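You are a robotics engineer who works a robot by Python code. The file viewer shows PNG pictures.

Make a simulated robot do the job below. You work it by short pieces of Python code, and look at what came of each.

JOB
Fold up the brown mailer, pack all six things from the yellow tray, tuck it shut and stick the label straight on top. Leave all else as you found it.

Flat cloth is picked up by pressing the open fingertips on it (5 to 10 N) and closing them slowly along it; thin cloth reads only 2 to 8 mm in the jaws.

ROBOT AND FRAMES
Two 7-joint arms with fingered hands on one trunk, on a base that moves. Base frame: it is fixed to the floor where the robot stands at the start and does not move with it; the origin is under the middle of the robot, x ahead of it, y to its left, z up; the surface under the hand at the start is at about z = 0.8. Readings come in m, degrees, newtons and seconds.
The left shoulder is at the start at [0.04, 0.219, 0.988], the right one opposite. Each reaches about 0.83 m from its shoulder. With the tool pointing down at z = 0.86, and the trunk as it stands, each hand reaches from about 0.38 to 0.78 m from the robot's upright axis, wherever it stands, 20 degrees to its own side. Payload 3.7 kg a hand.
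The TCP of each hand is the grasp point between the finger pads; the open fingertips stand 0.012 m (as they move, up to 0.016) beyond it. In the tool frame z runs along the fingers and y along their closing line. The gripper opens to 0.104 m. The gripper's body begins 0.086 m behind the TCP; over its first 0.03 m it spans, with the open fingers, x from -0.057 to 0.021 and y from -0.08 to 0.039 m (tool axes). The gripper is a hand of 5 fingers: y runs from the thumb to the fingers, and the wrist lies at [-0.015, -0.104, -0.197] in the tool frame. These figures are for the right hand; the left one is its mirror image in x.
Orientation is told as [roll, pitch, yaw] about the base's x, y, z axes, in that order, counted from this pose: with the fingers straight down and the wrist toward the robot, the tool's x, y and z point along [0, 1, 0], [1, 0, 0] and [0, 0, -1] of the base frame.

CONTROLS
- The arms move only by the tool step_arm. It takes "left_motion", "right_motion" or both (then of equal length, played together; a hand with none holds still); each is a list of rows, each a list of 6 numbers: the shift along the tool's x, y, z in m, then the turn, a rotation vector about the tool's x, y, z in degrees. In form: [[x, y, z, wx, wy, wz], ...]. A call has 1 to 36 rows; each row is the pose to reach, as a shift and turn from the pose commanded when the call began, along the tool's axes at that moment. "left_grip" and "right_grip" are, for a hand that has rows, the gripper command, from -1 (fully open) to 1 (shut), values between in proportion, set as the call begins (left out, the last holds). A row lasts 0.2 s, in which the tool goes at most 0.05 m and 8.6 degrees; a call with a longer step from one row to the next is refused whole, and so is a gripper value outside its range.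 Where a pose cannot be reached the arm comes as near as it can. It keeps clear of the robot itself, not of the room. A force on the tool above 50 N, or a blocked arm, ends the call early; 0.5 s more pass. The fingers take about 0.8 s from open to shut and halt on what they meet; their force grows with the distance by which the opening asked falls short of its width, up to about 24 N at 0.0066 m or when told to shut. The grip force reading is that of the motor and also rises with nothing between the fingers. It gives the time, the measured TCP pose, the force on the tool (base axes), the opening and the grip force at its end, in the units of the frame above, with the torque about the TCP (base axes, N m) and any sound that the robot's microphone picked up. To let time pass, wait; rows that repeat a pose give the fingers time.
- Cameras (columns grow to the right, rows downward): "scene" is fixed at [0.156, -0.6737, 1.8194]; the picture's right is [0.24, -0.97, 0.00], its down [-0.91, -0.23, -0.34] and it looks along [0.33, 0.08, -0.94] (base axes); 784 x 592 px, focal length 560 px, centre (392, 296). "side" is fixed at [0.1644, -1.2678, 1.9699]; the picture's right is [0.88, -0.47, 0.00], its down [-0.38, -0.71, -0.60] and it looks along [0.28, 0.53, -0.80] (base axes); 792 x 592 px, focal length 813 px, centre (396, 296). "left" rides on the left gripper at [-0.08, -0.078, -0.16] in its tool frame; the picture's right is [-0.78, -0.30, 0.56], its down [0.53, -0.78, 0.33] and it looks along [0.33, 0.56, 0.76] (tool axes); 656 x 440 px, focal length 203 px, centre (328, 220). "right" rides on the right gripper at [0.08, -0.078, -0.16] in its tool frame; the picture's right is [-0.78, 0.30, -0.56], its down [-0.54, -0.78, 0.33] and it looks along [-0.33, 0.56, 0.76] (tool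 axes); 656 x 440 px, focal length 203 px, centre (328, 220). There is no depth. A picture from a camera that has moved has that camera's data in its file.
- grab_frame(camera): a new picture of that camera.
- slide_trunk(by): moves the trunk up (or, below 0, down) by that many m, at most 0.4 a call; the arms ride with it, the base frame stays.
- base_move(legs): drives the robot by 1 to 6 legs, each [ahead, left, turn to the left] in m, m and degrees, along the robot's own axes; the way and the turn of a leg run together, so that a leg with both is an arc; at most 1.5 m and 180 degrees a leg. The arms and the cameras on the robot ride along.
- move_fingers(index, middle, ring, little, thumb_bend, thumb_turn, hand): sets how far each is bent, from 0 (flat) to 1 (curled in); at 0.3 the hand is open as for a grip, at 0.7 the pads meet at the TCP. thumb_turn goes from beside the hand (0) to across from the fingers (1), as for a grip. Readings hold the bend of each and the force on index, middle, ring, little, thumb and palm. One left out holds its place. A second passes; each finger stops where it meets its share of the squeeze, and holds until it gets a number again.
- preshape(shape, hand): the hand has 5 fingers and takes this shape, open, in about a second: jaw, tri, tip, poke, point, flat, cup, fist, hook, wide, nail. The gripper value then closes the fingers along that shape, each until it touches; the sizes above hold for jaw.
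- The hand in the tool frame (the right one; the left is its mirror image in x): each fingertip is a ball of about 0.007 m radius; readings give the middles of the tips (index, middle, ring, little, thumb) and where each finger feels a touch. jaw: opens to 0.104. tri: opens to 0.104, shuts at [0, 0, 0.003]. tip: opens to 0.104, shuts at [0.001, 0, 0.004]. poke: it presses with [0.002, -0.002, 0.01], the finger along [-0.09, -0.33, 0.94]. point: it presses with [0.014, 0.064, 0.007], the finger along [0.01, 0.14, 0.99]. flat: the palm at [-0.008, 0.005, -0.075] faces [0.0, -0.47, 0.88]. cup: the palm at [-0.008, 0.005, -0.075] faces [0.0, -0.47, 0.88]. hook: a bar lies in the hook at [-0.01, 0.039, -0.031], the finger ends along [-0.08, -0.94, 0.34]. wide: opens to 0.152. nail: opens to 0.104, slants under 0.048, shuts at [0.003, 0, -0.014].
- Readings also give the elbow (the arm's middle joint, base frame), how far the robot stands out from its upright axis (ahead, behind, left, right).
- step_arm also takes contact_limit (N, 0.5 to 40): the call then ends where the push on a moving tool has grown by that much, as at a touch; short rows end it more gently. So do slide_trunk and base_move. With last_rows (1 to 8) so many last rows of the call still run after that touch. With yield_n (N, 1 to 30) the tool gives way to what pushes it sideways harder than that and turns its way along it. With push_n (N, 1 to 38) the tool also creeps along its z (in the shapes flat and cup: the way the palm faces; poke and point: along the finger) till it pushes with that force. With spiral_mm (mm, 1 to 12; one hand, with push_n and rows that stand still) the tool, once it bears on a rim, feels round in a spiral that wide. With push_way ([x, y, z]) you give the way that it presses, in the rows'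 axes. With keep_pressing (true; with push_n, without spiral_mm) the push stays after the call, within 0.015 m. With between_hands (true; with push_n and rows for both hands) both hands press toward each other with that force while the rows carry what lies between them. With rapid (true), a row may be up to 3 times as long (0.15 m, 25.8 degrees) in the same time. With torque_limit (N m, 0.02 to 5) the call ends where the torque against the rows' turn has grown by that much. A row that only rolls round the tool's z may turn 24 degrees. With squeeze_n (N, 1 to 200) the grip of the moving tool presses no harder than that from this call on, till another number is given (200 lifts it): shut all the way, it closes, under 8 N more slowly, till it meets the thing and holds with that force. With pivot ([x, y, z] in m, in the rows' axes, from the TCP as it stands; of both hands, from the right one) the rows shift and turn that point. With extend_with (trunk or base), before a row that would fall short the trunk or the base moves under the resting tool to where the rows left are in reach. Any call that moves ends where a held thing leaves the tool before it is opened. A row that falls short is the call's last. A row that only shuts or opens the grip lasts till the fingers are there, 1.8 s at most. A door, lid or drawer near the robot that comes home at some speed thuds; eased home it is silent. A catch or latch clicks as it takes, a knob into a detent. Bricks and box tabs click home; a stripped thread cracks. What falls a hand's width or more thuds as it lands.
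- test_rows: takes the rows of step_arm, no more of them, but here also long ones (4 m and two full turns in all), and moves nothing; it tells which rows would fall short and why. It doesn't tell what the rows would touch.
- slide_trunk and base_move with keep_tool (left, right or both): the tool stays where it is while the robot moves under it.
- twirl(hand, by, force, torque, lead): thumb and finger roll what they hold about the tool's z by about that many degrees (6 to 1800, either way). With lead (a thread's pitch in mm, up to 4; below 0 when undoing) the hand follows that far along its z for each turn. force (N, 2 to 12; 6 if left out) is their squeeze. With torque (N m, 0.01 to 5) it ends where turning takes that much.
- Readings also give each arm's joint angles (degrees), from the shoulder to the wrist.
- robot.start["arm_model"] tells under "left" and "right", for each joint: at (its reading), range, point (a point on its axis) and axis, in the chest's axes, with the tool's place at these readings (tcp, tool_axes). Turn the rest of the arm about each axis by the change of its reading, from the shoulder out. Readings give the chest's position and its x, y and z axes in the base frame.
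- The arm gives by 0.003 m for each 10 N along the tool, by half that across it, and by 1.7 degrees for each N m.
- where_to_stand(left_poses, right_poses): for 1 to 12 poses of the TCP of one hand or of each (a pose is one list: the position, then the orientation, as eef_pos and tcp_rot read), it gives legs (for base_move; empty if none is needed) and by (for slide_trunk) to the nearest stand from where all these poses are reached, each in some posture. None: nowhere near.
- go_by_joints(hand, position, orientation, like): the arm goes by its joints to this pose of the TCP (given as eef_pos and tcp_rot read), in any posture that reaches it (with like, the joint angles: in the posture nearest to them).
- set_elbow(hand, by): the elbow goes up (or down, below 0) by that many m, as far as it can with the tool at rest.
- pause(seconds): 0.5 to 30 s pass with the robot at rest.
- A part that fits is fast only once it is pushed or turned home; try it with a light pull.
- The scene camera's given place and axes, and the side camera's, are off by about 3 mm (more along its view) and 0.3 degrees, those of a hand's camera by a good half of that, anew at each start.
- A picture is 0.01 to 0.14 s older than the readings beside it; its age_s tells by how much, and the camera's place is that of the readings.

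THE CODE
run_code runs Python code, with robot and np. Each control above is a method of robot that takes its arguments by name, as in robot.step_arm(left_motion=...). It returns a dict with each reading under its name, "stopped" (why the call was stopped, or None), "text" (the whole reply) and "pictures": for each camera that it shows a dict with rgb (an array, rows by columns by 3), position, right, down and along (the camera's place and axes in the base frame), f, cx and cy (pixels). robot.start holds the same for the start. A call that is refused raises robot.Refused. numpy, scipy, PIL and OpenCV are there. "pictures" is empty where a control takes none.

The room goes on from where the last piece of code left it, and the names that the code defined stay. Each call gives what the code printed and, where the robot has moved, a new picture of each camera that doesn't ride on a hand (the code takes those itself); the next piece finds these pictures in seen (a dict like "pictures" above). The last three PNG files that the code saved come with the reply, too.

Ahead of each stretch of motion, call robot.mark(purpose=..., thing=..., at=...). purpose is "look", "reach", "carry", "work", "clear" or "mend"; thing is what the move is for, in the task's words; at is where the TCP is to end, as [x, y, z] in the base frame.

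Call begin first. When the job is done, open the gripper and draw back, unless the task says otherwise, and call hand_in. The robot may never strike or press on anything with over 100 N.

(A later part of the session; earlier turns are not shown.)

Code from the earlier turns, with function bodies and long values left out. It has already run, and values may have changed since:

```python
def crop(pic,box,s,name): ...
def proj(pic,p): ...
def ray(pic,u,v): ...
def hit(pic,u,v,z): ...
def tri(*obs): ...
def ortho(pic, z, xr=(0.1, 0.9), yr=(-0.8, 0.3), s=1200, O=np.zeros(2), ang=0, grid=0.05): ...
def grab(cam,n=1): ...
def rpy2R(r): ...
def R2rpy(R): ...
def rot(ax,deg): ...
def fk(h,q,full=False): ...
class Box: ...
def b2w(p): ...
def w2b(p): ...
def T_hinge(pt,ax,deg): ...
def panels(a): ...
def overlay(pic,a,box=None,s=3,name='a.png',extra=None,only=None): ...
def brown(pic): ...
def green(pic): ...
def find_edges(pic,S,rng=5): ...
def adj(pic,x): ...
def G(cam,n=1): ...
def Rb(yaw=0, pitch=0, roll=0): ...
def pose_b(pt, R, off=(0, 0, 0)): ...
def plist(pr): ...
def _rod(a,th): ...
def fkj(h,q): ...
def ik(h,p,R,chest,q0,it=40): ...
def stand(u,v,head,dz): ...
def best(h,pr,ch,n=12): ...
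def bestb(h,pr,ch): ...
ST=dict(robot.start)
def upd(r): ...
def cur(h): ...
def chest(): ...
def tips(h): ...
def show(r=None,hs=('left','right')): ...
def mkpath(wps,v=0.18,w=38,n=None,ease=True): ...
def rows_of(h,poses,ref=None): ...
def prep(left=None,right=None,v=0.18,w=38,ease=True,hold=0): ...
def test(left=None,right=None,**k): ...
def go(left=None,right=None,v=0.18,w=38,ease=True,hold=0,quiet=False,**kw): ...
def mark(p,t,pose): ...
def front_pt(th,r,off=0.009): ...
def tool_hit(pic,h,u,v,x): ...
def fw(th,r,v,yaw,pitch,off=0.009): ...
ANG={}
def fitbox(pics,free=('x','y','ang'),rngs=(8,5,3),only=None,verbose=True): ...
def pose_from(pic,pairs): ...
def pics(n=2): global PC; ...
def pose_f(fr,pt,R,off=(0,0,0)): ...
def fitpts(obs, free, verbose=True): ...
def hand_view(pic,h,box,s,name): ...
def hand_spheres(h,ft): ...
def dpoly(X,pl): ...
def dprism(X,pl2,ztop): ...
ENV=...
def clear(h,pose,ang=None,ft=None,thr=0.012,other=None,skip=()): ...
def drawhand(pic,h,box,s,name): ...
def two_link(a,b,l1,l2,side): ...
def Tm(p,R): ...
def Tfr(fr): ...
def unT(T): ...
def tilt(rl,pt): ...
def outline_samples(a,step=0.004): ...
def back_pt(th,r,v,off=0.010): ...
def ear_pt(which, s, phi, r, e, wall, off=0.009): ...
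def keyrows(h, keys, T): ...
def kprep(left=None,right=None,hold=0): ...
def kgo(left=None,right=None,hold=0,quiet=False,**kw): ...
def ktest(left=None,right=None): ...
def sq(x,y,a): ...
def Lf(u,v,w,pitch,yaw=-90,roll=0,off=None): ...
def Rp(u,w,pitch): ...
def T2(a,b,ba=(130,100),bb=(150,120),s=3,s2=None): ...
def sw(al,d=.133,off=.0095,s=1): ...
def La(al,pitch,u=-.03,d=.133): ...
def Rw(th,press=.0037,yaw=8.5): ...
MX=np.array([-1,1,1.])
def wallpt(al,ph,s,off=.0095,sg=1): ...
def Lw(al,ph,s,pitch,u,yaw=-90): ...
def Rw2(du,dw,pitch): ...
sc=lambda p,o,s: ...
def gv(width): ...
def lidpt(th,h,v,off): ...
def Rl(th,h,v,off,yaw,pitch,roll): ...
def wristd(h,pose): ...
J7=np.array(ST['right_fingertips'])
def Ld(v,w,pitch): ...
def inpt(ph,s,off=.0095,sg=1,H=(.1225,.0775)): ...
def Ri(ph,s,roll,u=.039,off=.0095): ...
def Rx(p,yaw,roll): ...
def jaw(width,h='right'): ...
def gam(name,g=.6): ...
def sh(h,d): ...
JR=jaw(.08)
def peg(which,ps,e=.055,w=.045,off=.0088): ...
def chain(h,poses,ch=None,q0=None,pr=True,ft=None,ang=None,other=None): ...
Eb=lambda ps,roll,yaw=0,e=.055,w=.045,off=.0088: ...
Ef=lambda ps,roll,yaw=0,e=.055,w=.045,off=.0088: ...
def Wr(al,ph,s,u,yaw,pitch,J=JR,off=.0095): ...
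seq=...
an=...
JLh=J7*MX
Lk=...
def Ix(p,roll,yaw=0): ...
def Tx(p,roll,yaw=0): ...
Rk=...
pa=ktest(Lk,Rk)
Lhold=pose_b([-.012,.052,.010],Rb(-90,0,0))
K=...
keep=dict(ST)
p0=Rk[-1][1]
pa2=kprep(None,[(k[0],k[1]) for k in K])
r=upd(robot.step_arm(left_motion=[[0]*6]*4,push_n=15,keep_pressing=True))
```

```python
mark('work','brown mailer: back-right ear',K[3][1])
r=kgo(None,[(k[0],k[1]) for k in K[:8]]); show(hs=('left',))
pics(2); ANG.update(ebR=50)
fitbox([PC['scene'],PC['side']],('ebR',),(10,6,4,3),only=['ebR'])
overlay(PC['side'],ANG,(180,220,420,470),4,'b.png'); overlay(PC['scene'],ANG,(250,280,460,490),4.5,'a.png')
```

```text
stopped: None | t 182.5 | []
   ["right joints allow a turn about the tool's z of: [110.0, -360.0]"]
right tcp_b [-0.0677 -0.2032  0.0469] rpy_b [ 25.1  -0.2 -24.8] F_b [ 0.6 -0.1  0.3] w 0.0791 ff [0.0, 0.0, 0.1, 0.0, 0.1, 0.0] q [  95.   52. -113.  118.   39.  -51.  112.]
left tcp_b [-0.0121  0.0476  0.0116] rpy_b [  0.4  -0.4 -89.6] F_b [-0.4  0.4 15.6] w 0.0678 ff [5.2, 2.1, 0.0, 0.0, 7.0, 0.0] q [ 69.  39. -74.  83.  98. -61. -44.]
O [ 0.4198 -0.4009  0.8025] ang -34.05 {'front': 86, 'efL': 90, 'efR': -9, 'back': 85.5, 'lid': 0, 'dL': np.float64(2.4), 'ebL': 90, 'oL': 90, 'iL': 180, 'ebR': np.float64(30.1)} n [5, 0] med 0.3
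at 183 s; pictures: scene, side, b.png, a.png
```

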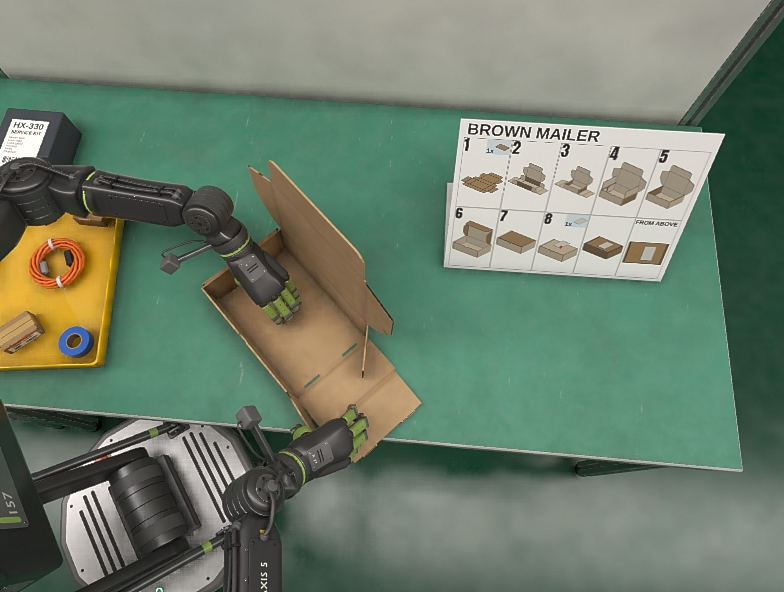

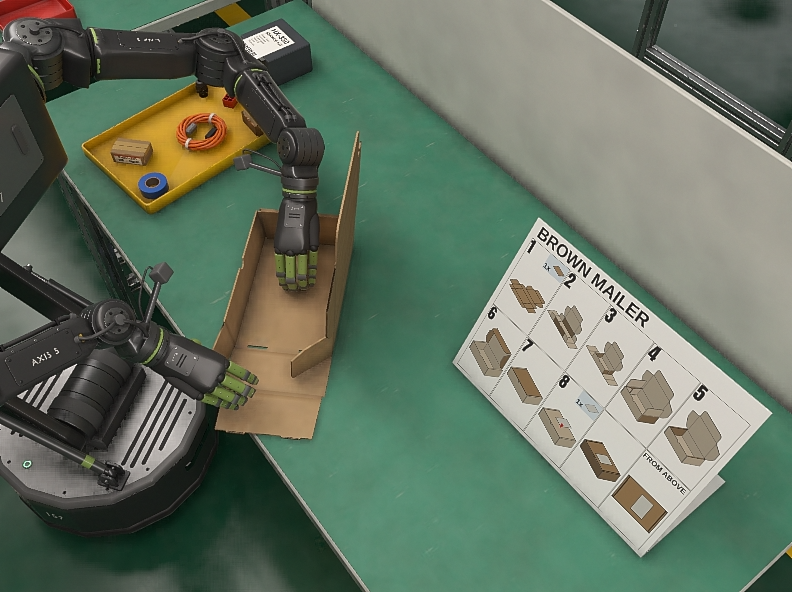

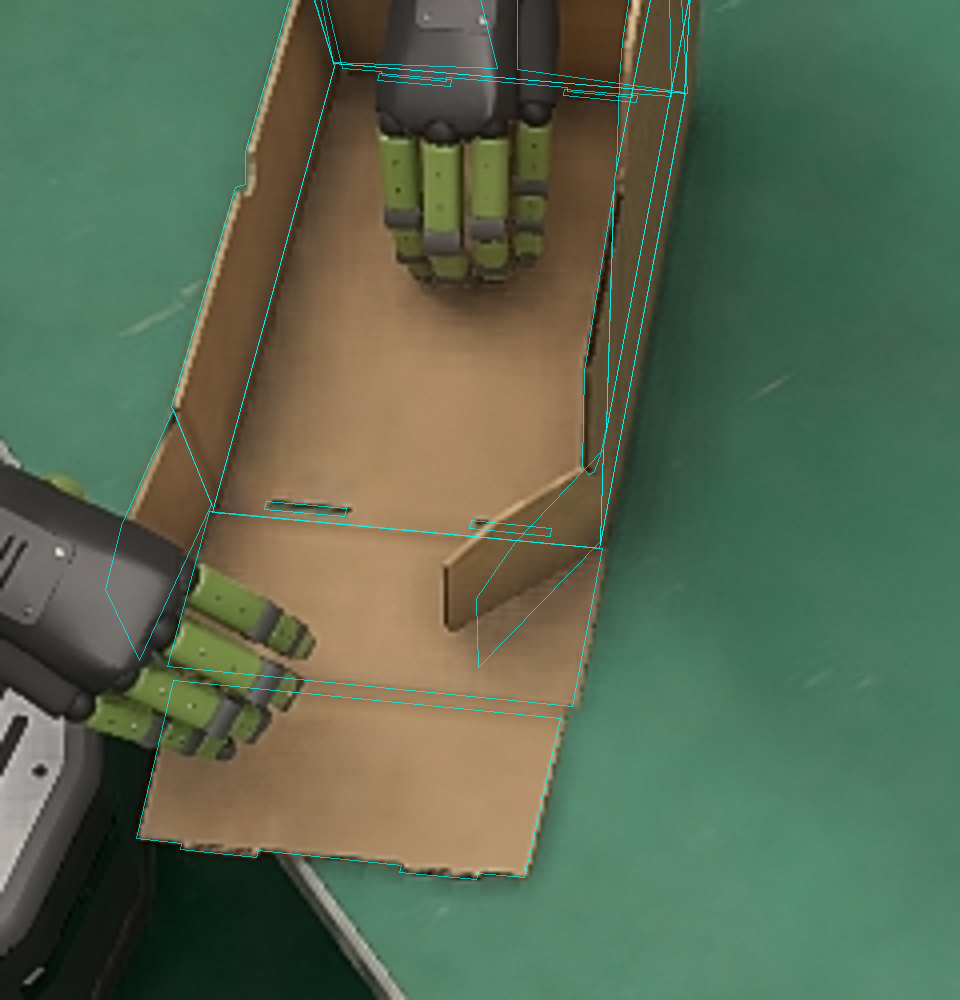

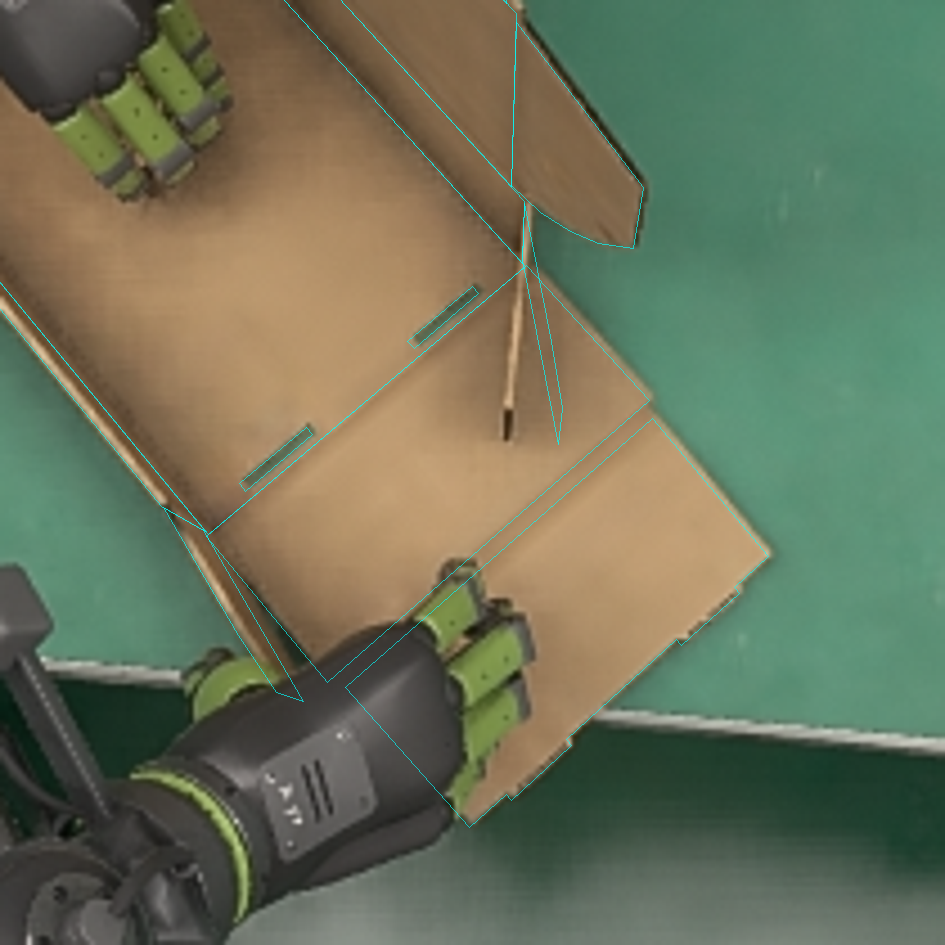

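```python
ANG['ebR']=46
mark('work','brown mailer: right ears',pose_b([0,-.075,.045],Rb(-2,0,25)))
r=kgo(None,[(k[0]-4.1,k[1]) for k in K[8:]]+[(2.9,pose_b([0,-.103,.045],Rb(-2,0,25)))]); print(np.round(tips('right'),3))
if not r['stopped']:
    r=go(right=[pose_b([0,-.074,.045],Rb(-2,0,25))],v=.025,ease=False,hold=2,contact_limit=3.5); print(np.round(tips('right'),3))
pics(2); ANG.update(ebR=148,efR=148)
overlay(PC['right'],ANG,(130,80,530,400),2.6,'b.png'); overlay(PC['scene'],ANG,(230,260,440,470),4.5,'a.png'); overlay(PC['left'],ANG,(150,50,450,300),3.4,'c.png')
```

```text
stopped: None | t 185.7 | []
   ["right joints allow a turn about the tool's z of: [130.0, -20.0]"]
right tcp_b [ 0.0003 -0.1032  0.0453] rpy_b [24.9  0.2 -2. ] F_b [-0.4 -0.6  0.7] w 0.08 ff [0.7, 0.0, 0.0, 0.0, 0.9, 0.1] q [  98.   32. -116.   96.   62.  -32.   84.]
[[ 0.047 -0.097  0.044]
 [ 0.047 -0.113  0.038]
 [ 0.046 -0.129  0.034]
 [ 0.046 -0.149  0.04 ]
 [-0.047 -0.1    0.044]]
stopped: None | t 187.8 | [('left_mean force', [-0.21, 0.18, 15.04]), ('right_mean force', [-0.33, -0.61, 0.09])]
   ["right joints allow a turn about the tool's z of: [130.0, -20.0]"]
right tcp_b [-0.0003 -0.0742  0.0451] rpy_b [24.9  0.2 -2. ] F_b [ 0.5 -0.5  0.9] w 0.0784 ff [0.4, 0.1, 0.1, 0.0, 0.4, 0.0] q [  96.   29. -113.   96.   59.  -34.   88.]
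[[ 0.044 -0.068  0.043]
 [ 0.045 -0.084  0.037]
 [ 0.045 -0.1    0.034]
 [ 0.046 -0.12   0.04 ]
 [-0.044 -0.071  0.042]]
at 189 s; pictures: scene, side, b.png, a.png, c.png
```

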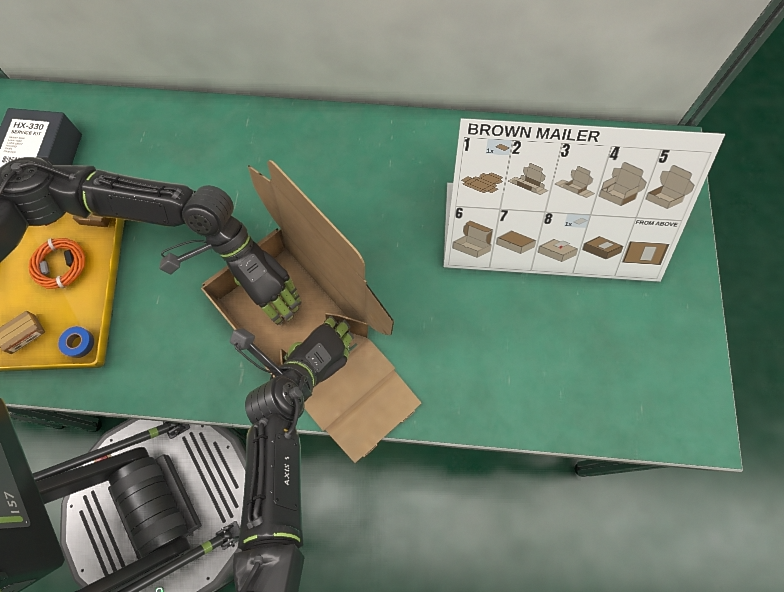

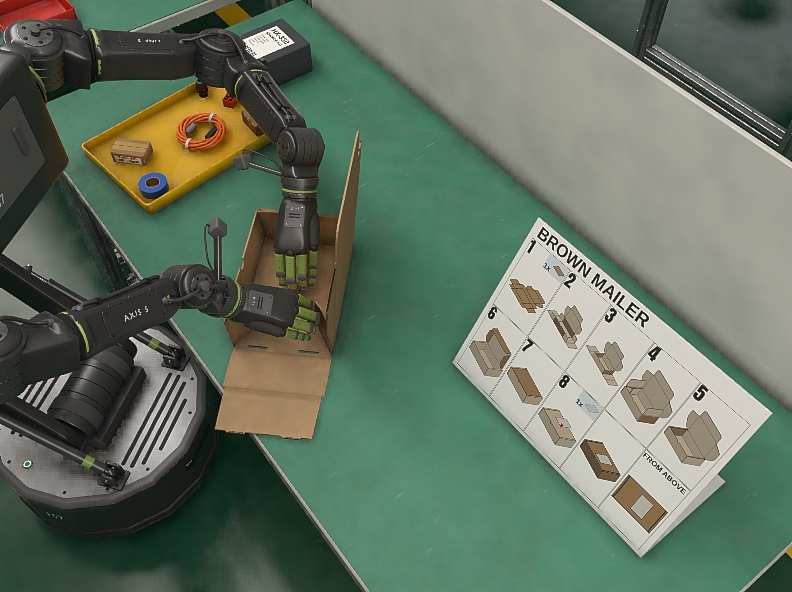

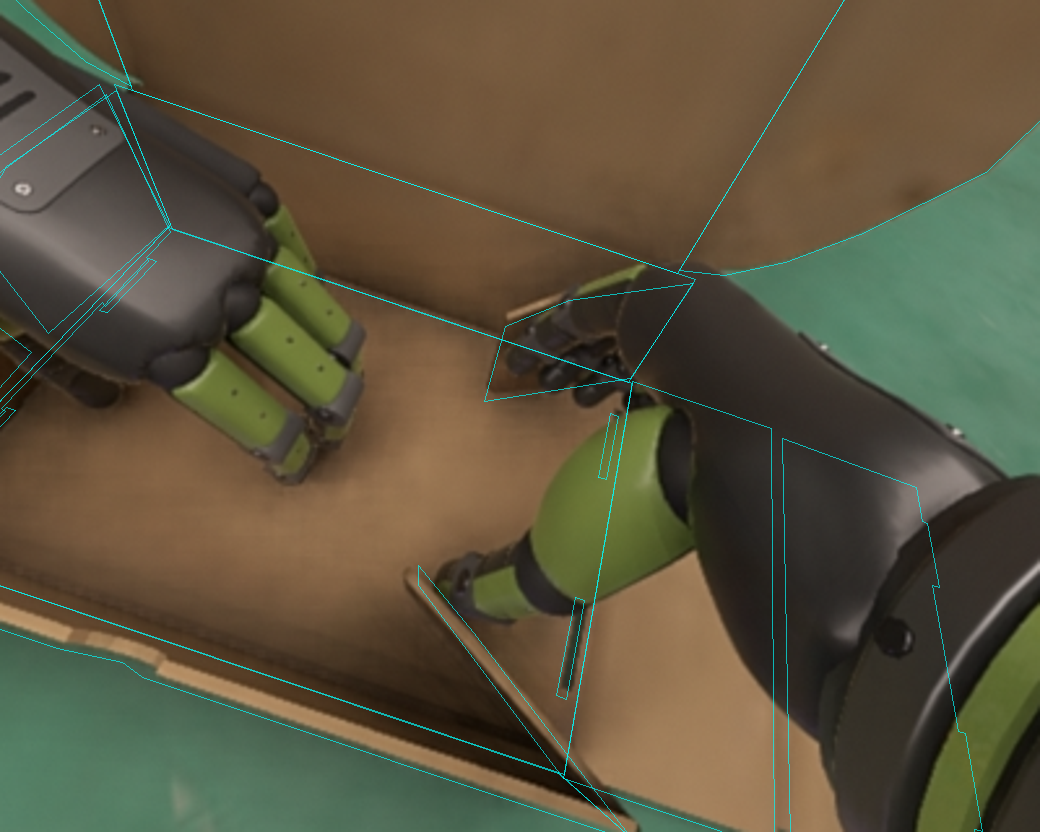

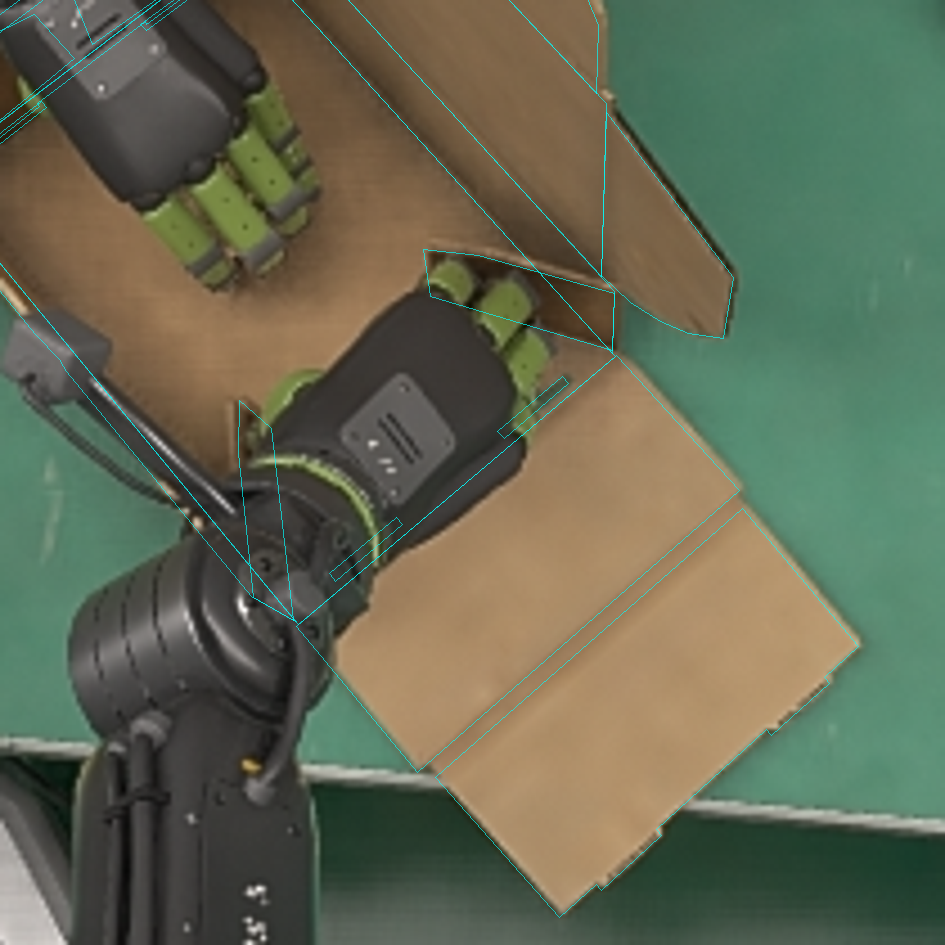

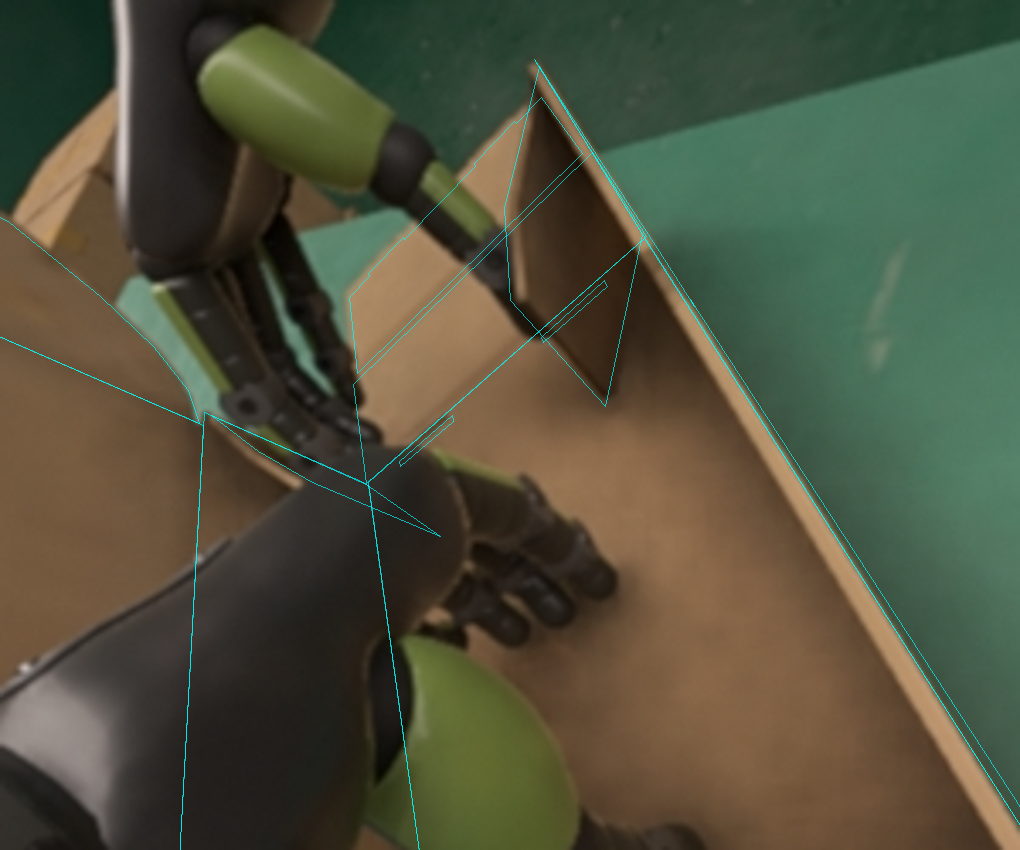

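```python
r=kgo(None,[(0.6,sh('right',[0,.003,0]))],right_grip=-1.0); print(np.round(tips('right'),3))
if max(ST['right_finger forces'])<6:
    mark('clear','brown mailer: right ears',pose_b([-.02,-.20,.05],Rb(0,0,25)))
    r=kgo(None,[(1.0,pose_b([0,-.11,.045],Rb(-2,0,25))),(1.8,pose_b([-.002,-.15,.046],Rb(-1,0,25))),(2.4,pose_b([-.02,-.20,.05],Rb(2,-2,25)))])
pics(3); ANG.update(ebR=82,efR=82)
overlay(PC['right'],ANG,(130,80,530,400),2.6,'b.png'); overlay(PC['scene'],ANG,(250,280,420,450),6,'a.png'); overlay(PC['left'],ANG,(170,40,400,220),4.5,'c.png')
```

```text
stopped: None | t 190.4 | []
   ["right joints allow a turn about the tool's z of: [130.0, -120.0]"]
right tcp_b [-0.     -0.0709  0.0448] rpy_b [24.9  0.2 -2. ] F_b [-0.6 -0.4  0.4] w 0.0939 ff [0.4, 0.0, 0.1, 0.0, 0.4, 0.1] q [  96.   29. -113.   96.   58.  -35.   89.]
[[ 0.059 -0.066  0.045]
 [ 0.059 -0.081  0.037]
 [ 0.058 -0.098  0.033]
 [ 0.055 -0.118  0.044]
 [-0.06  -0.068  0.045]]
stopped: None | t 193.7 | []
   ["right joints allow a turn about the tool's z of: [160.0, 0.0]"]
right tcp_b [-0.0219 -0.1999  0.0497] rpy_b [25.1 -2.1  0.9] F_b [-0.3 -0.3  0.7] w 0.1012 ff [0.1, 0.0, 0.0, 0.0, 0.0, 0.1] q [ 102.   47. -122.   99.   77.  -22.   60.]
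at 194 s; pictures: scene, side, b.png, a.png, c.png
```

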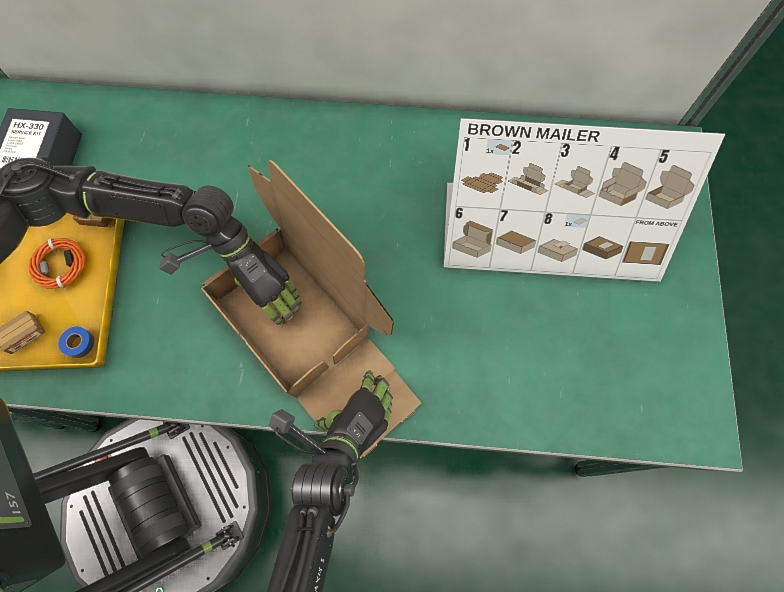

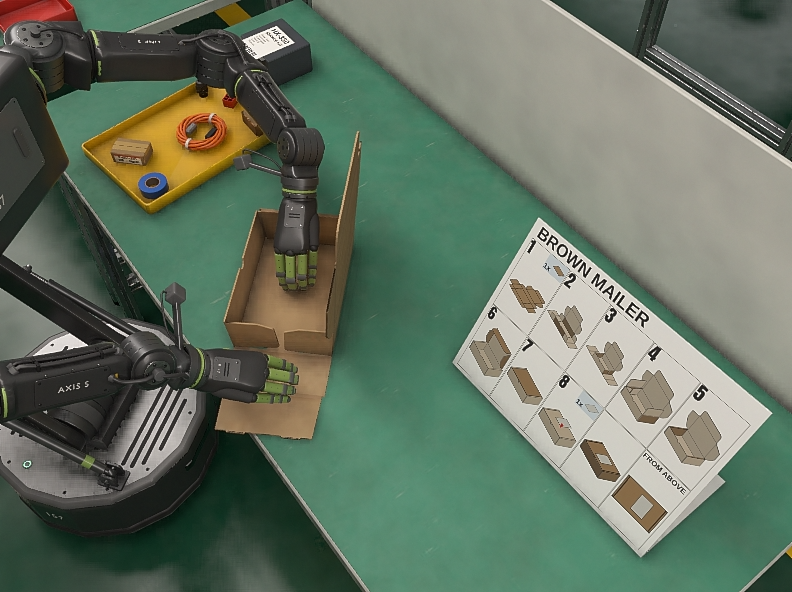

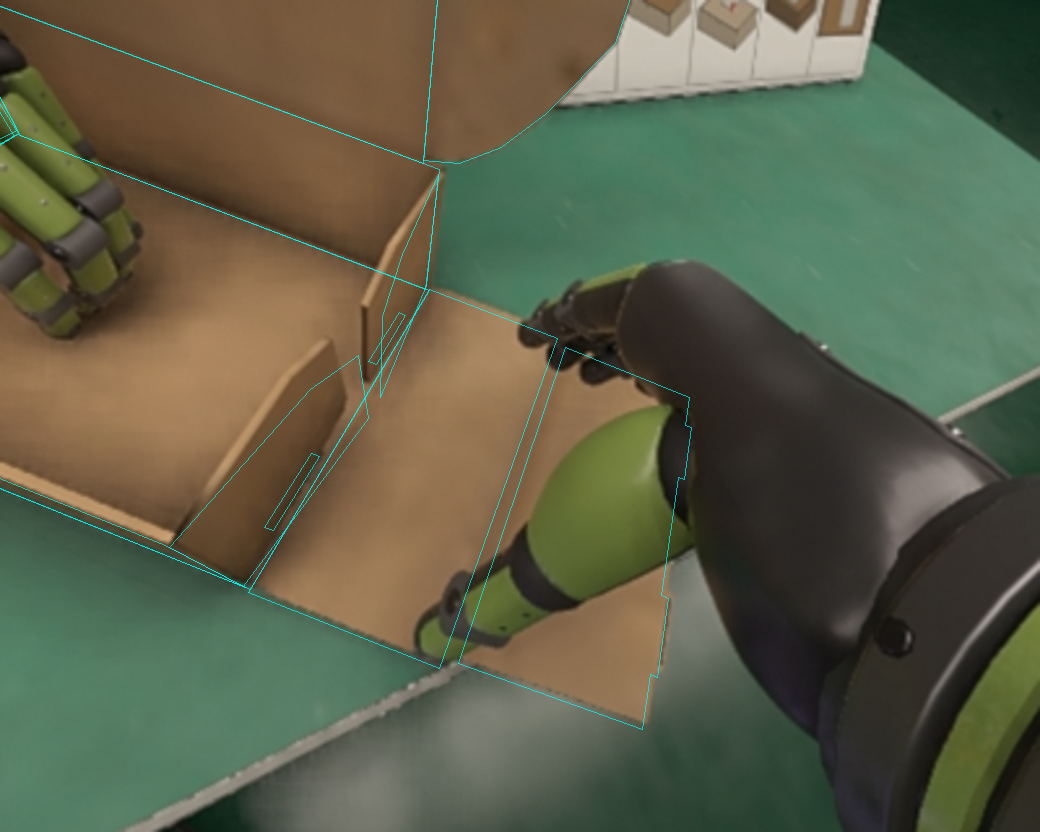

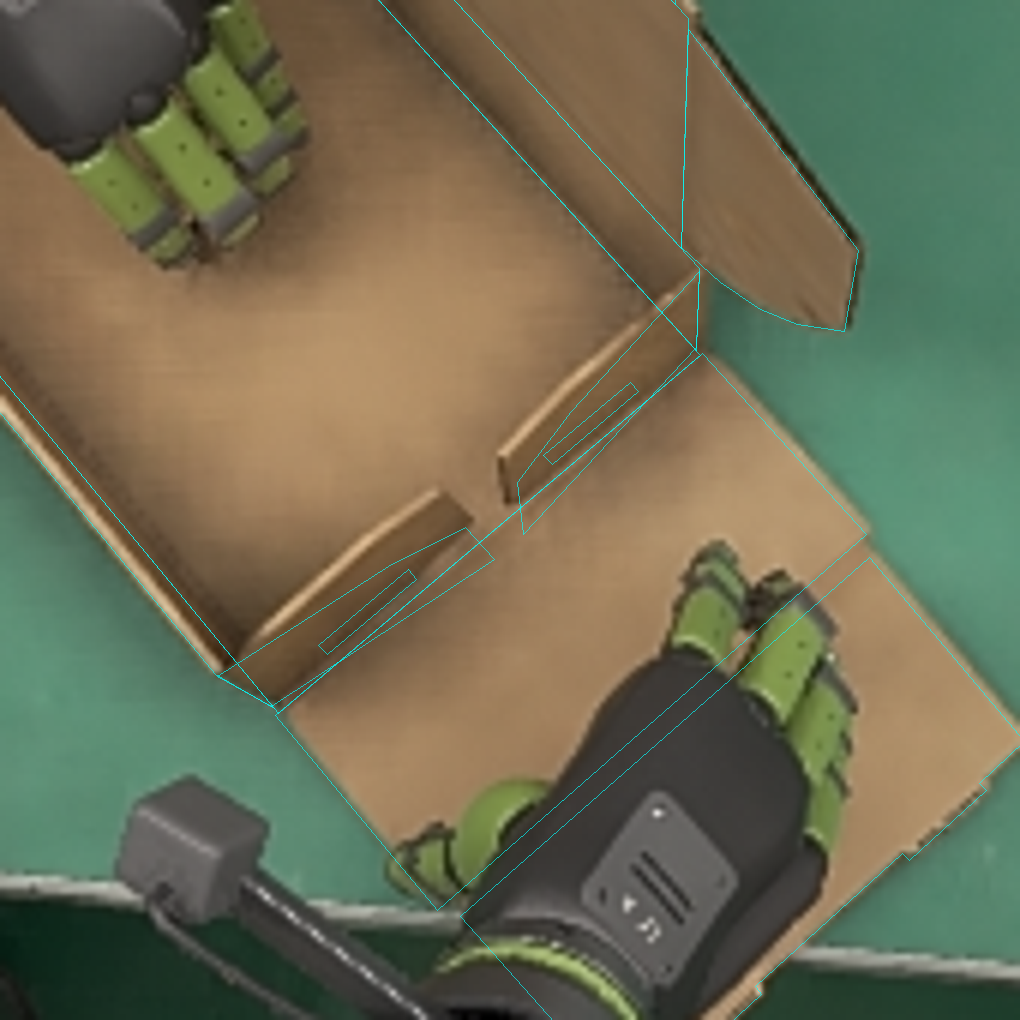

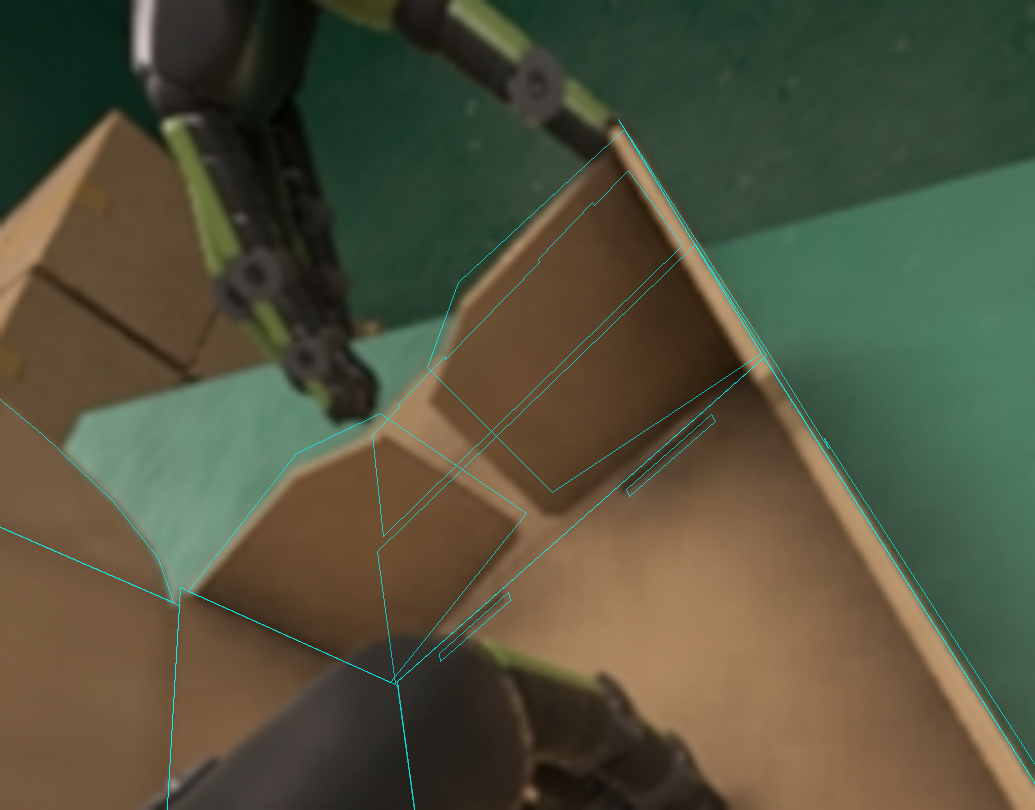

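```python
ANG.update(ebR=90,efR=91)
JOm=np.array(ST['right_fingertips']); print(JOm)
# table edge in the box frame, from the scene picture
e1=hit(PC['scene'],250+60/6,280+872/6,.7998); e2=hit(PC['scene'],250+1000/6,280+957/6,.7998); print(np.round(w2b(e1),3),np.round(w2b(e2),3), np.round(w2b(np.array([.1+.26*.5,.3-1.6*.5,.8])),3),np.round(w2b(np.array([.1+.26*.58,.3-1.6*.58,.8])),3))
def Mx(p,yaw,pitch,roll=0,J=JOm): return pose_b(p,Rb(yaw,pitch,roll),J[1])
Rk=[(1.2,pose_b([-.075,-.29,.045],Rb(22,-22,15))),(2.5,Mx([-.092,-.312,-.006],50,-52,2)),(3.0,Mx([-.08,-.293,-.022],54,-57)),(3.6,Mx([-.064,-.267,-.022],55,-58))]
W=[(0.7,2,6,.051,-.063,56,-58),(1.5,16,14,.044,-.056,61,-56),(2.3,36,14,.04,-.044,68,-52),(3.1,60,14,.04,-.03,77,-47),(3.9,82,16,.04,-.018,85,-43),(4.6,90,35,.042,-.012,89,-39),(5.3,90,65,.045,-.011,90,-33)]
Wk=[(3.6+t,Wr(a,p,s,u,y,pt,JOm)) for t,a,p,s,u,y,pt in W]
pa=ktest(None,Rk+Wk)
q=np.array(ST['right_joint angles'],float); ch=chest()
for i,p in enumerate(pa['right']):
    t=(i+1)*.2-3.6; a={**ANG,'oR':np.interp(t,[0]+[w[0] for w in W],[0]+[w[1] for w in W]),'iR':np.interp(t,[0]+[w[0] for w in W],[0]+[w[2] for w in W])}
    q,e,_=ik('right',*p,ch,q)
    print(round(t,1),np.round(w2b(p[0]+p[1]@JOm[1]),3),np.round(w2b(p[0]+p[1]@JOm[4]),3),np.round(q),'%.3f'%e,clear('right',p,a,ft=JOm,other=(cur('left'),None),thr=.008))
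```

```text
[[ 0.0062  0.0571  0.0022]
 [-0.011   0.0592  0.0036]
 [-0.0276  0.0594  0.0004]
 [-0.0416  0.0568 -0.019 ]
 [ 0.0007 -0.0607  0.0022]]
[-0.162 -0.121 -0.003] [ 0.031 -0.325 -0.003] [-0.102 -0.188 -0.002] [-0.013 -0.283 -0.002]
44 rows: every row is in reach
right fingertips at the last pose, as now bent (base frame): [[0.347, -0.461, 0.914], [0.362, -0.469, 0.912], [0.374, -0.48, 0.916], [0.38, -0.498, 0.93], [0.296, -0.546, 0.849]]
-3.4 [ 0.035 -0.212  0.045] [-0.085 -0.206  0.045] [ 102.   48. -122.  100.   77.  -21.   59.] 0.000 
-3.2 [ 0.029 -0.225  0.047] [-0.092 -0.221  0.041] [ 103.   51. -123.  101.   75.  -19.   56.] 0.000 
-3.0 [ 0.019 -0.241  0.051] [-0.101 -0.243  0.037] [ 103.   55. -124.  103.   73.  -16.   51.] 0.000 
-2.8 [ 0.007 -0.259  0.054] [-0.111 -0.267  0.032] [ 105.   60. -128.  105.   75.  -11.   42.] 0.000 
-2.6 [-0.005 -0.274  0.058] [-0.121 -0.289  0.026] [ 115.   59. -145.  105.   87.    2.   29.] 0.000 
-2.4 [-0.017 -0.283  0.06 ] [-0.129 -0.304  0.021] [ 115.   63. -145.  106.   56.    6.   52.] 0.000 
-2.2 [-0.029 -0.289  0.059] [-0.136 -0.316  0.011] [ 112.   66. -145.  105.   51.   12.   50.] 0.000 
-2.0 [-0.042 -0.295  0.051] [-0.143 -0.328 -0.006] [ 107.   68. -144.  102.   48.   21.   46.] 0.000 
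-1.8 [-0.056 -0.301  0.039] [-0.148 -0.34  -0.028] [  99.   69. -142.   96.   47.   33.   40.] 0.000 
-1.6 [-0.07  -0.306  0.025] [-0.152 -0.349 -0.052] [  91.   67. -140.   89.   47.   46.   35.] 0.000 
-1.4 [-0.082 -0.31   0.011] [-0.153 -0.356 -0.074] [  84.   63. -138.   81.   48.   58.   32.] 0.000 
-1.2 [-0.09  -0.312 -0.001] [-0.153 -0.359 -0.092] [  77.   60. -137.   73.   48.   67.   30.] 0.000 
-1.0 [-0.092 -0.311 -0.01 ] [-0.149 -0.358 -0.105] [  72.   56. -135.   66.   49.   74.   29.] 0.000 
-0.8 [-0.087 -0.302 -0.018] [-0.138 -0.35  -0.116] [  68.   52. -134.   60.   51.   79.   29.] 0.000 
-0.6 [-0.08  -0.293 -0.022] [-0.129 -0.34  -0.122] [  66.   49. -133.   56.   51.   81.   29.] 0.000 
-0.4 [-0.073 -0.283 -0.022] [-0.121 -0.33  -0.122] [  66.   47. -132.   56.   52.   81.   29.] 0.000 iR:{'middle': 4}
-0.2 [-0.067 -0.273 -0.022] [-0.114 -0.319 -0.123] [  66.   46. -132.   56.   52.   80.   29.] 0.000 iR:{'middle': -2, 'ring': 5}
0.0 [-0.064 -0.267 -0.022] [-0.111 -0.313 -0.123] [  66.   45. -132.   55.   52.   80.   29.] 0.000 iR:{'middle': -8, 'ring': 3, 'index': 7}
0.2 [-0.064 -0.265 -0.019] [-0.11  -0.312 -0.12 ] [  66.   46. -132.   56.   52.   79.   29.] 0.000 iR:{'middle': -8, 'ring': 3, 'index': 7}
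0.4 [-0.063 -0.264 -0.012] [-0.11  -0.311 -0.113] [  68.   46. -132.   58.   52.   79.   29.] 0.000 iR:{'middle': -9, 'ring': 0, 'index': 4}
0.6 [-0.063 -0.263 -0.003] [-0.109 -0.31  -0.104] [  69.   47. -132.   60.   51.   78.   29.] 0.000 iR:{'middle': -7, 'ring': -4, 'index': -1}
0.8 [-0.063 -0.262  0.005] [-0.108 -0.309 -0.096] [  71.   48. -133.   62.   50.   77.   30.] 0.000 iR:{'middle': -8, 'ring': -5, 'index': -2}
1.0 [-0.061 -0.259  0.014] [-0.106 -0.308 -0.087] [  73.   48. -133.   63.   49.   76.   31.] 0.000 iR:{'middle': -6, 'index': -3, 'ring': -2}
1.2 [-0.059 -0.256  0.023] [-0.104 -0.307 -0.077] [  75.   49. -134.   63.   48.   76.   32.] 0.000 iR:{'middle': -8, 'index': -4, 'ring': -1}
1.4 [-0.057 -0.252  0.033] [-0.101 -0.305 -0.066] [  77.   49. -135.   64.   46.   75.   34.] 0.000 iR:{'middle': -9, 'index': -5, 'indextip': -1}
1.6 [-0.055 -0.248  0.042] [-0.098 -0.303 -0.056] [  80.   48. -135.   65.   45.   75.   36.] 0.000 iR:{'middle': -8, 'index': -4, 'indextip': -1}
1.8 [-0.052 -0.243  0.051] [-0.094 -0.301 -0.046] [  82.   48. -136.   65.   44.   75.   38.] 0.000 iR:{'middle': -5, 'index': -3, 'indextip': -1}
2.0 [-0.049 -0.238  0.06 ] [-0.09  -0.298 -0.035] [  84.   47. -137.   65.   42.   74.   40.] 0.000 iR:{'middle': -3, 'index': -2, 'indextip': -1}
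2.2 [-0.046 -0.231  0.069] [-0.085 -0.295 -0.025] [  86.   47. -138.   65.   40.   74.   42.] 0.000 iR:{'indextip': -2, 'middle': -2, 'index': -1}
2.4 [-0.042 -0.224  0.078] [-0.08  -0.291 -0.014] [  88.   45. -138.   65.   39.   74.   44.] 0.000 iR:{'indextip': -1, 'index': 0, 'middle': 1}
2.6 [-0.039 -0.215  0.088] [-0.075 -0.285 -0.003] [  91.   44. -139.   64.   38.   74.   47.] 0.000 iR:{'indextip': -1, 'middletip': 1, 'index': 1}
2.8 [-0.035 -0.205  0.097] [-0.069 -0.278  0.008] [  92.   42. -140.   64.   36.   75.   49.] 0.000 iR:{'indextip': -2, 'middletip': 0, 'index': 2}
3.0 [-0.032 -0.194  0.105] [-0.063 -0.271  0.017] [  94.   40. -140.   62.   35.   75.   51.] 0.000 iR:{'indextip': -1, 'middletip': 0, 'middle': 4}
3.2 [-0.028 -0.184  0.111] [-0.057 -0.263  0.025] [  95.   38. -140.   61.   34.   76.   53.] 0.000 iR:{'indextip': 0, 'middletip': 1, 'ringtip': 6}
3.4 [-0.025 -0.172  0.116] [-0.051 -0.254  0.031] [  95.   36. -141.   59.   33.   77.   54.] 0.000 iR:{'indextip': 0, 'middletip': 0, 'ringtip': 5}
3.6 [-0.022 -0.16   0.12 ] [-0.045 -0.244  0.037] [  96.   34. -141.   58.   32.   78.   56.] 0.000 iR:{'middletip': 0, 'indextip': 0, 'ringtip': 4}
3.8 [-0.019 -0.148  0.123] [-0.04  -0.234  0.041] [  96.   31. -141.   56.   32.   79.   57.] 0.000 iR:{'middletip': 0, 'indextip': 1, 'ringtip': 4}
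4.0 [-0.017 -0.137  0.123] [-0.035 -0.226  0.043] [  96.   29. -141.   55.   31.   79.   58.] 0.000 iR:{'middletip': 0, 'indextip': 1, 'ringtip': 4}
4.2 [-0.015 -0.127  0.124] [-0.031 -0.218  0.045] [  97.   28. -141.   54.   31.   79.   59.] 0.000 iR:{'middletip': -1, 'indextip': 1, 'ringtip': 3}
4.4 [-0.013 -0.118  0.123] [-0.028 -0.21   0.047] [  97.   26. -141.   53.   30.   79.   60.] 0.000 iR:{'middletip': -1, 'indextip': 1, 'ringtip': 3}
4.6 [-0.012 -0.11   0.123] [-0.025 -0.204  0.048] [  97.   25. -141.   52.   30.   79.   60.] 0.000 iR:{'middletip': 1, 'indextip': 2, 'ringtip': 4}
4.8 [-0.011 -0.102  0.119] [-0.024 -0.198  0.048] [  98.   23. -142.   53.   29.   78.   61.] 0.000 iR:{'middletip': -1, 'indextip': 1, 'ringtip': 2}
5.0 [-0.011 -0.094  0.114] [-0.023 -0.193  0.047] [  99.   22. -143.   54.   28.   76.   61.] 0.000 iR:{'middletip': -3, 'indextip': -1, 'ringtip': 0}
5.2 [-0.011 -0.089  0.11 ] [-0.023 -0.19   0.046] [ 100.   22. -143.   55.   27.   74.   62.] 0.000 iR:{'middletip': -2, 'indextip': -1, 'ringtip': 1}
at 194 s; pictures: scene, side
```

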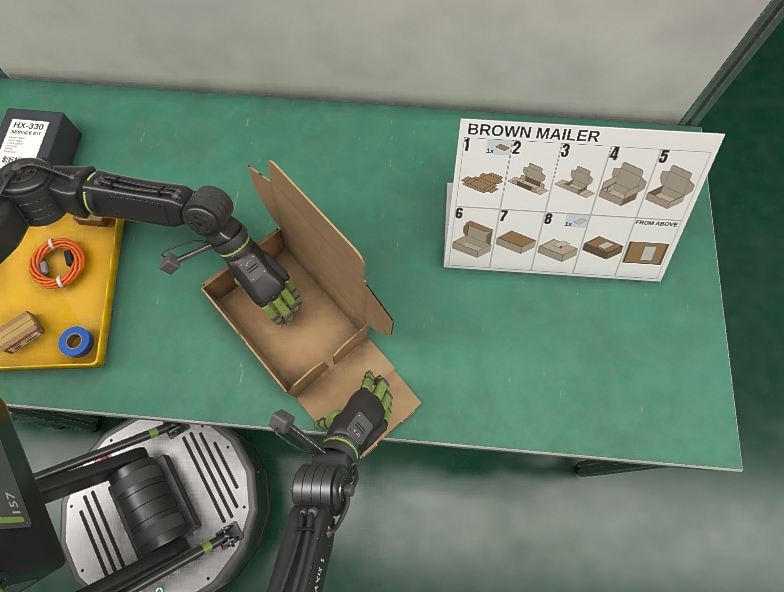

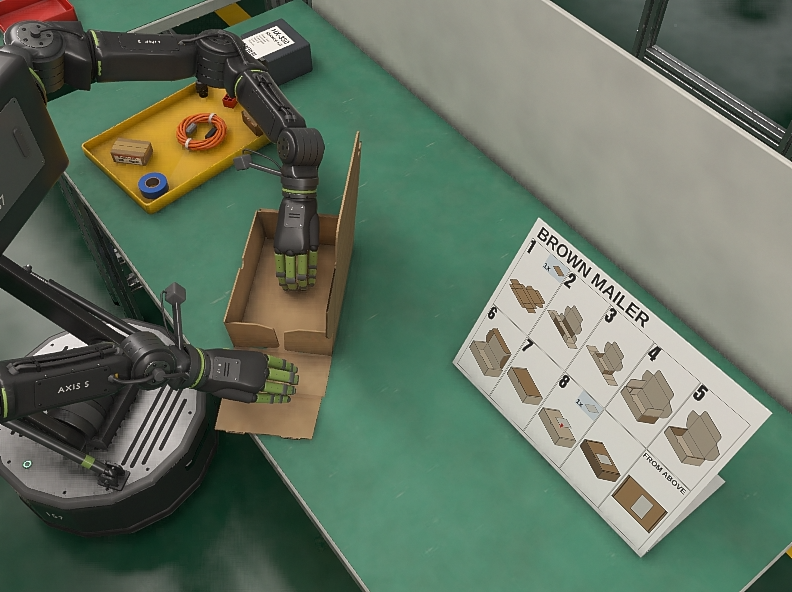

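```python
Rk=[(1.2,pose_b([-.075,-.29,.045],Rb(22,-22,15))),(2.5,Mx([-.092,-.314,-.008],50,-52,2)),(3.0,Mx([-.08,-.295,-.031],54,-57)),(3.6,Mx([-.063,-.265,-.033],55,-58))]
pa=ktest(None,Rk)
mark('reach','brown mailer: right side wall',Rk[-1][1])
r=kgo(None,Rk); show(hs=('left',)); print(np.round(tips('right'),3))
pics(2)
overlay(PC['right'],ANG,(100,0,656,440),1.8,'b.png'); overlay(PC['side'],ANG,(60,280,400,560),3,'a.png')
```

```text
18 rows: every row is in reach
right fingertips at the last pose, as now bent (base frame): [[0.213, -0.571, 0.769], [0.221, -0.586, 0.769], [0.223, -0.602, 0.771], [0.213, -0.623, 0.78], [0.156, -0.598, 0.669]]
stopped: None | t 197.6 | []
   ["right joints allow a turn about the tool's z of: [100.0, -70.0]"]
right tcp_b [-0.0889 -0.2879 -0.0809] rpy_b [  0.3 -58.1  55. ] F_b [-0.9  1.1 -0.8] w 0.1012 ff [0.0, 0.0, 0.0, 0.0, 0.0, 0.0] q [  21.   33.  -19.   50.  141.  -77. -113.]
left tcp_b [-0.0123  0.0476  0.0115] rpy_b [  0.4  -0.4 -89.6] F_b [-0.7 -0.4 14.9] w 0.0677 ff [4.8, 2.1, 0.0, 0.0, 7.9, 0.1] q [ 69.  39. -74.  83.  99. -61. -44.]
[[-0.076 -0.258 -0.034]
 [-0.06  -0.266 -0.033]
 [-0.048 -0.278 -0.031]
 [-0.047 -0.3   -0.023]
 [-0.107 -0.312 -0.134]]
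at 198 s; pictures: scene, side, b.png, a.png
```

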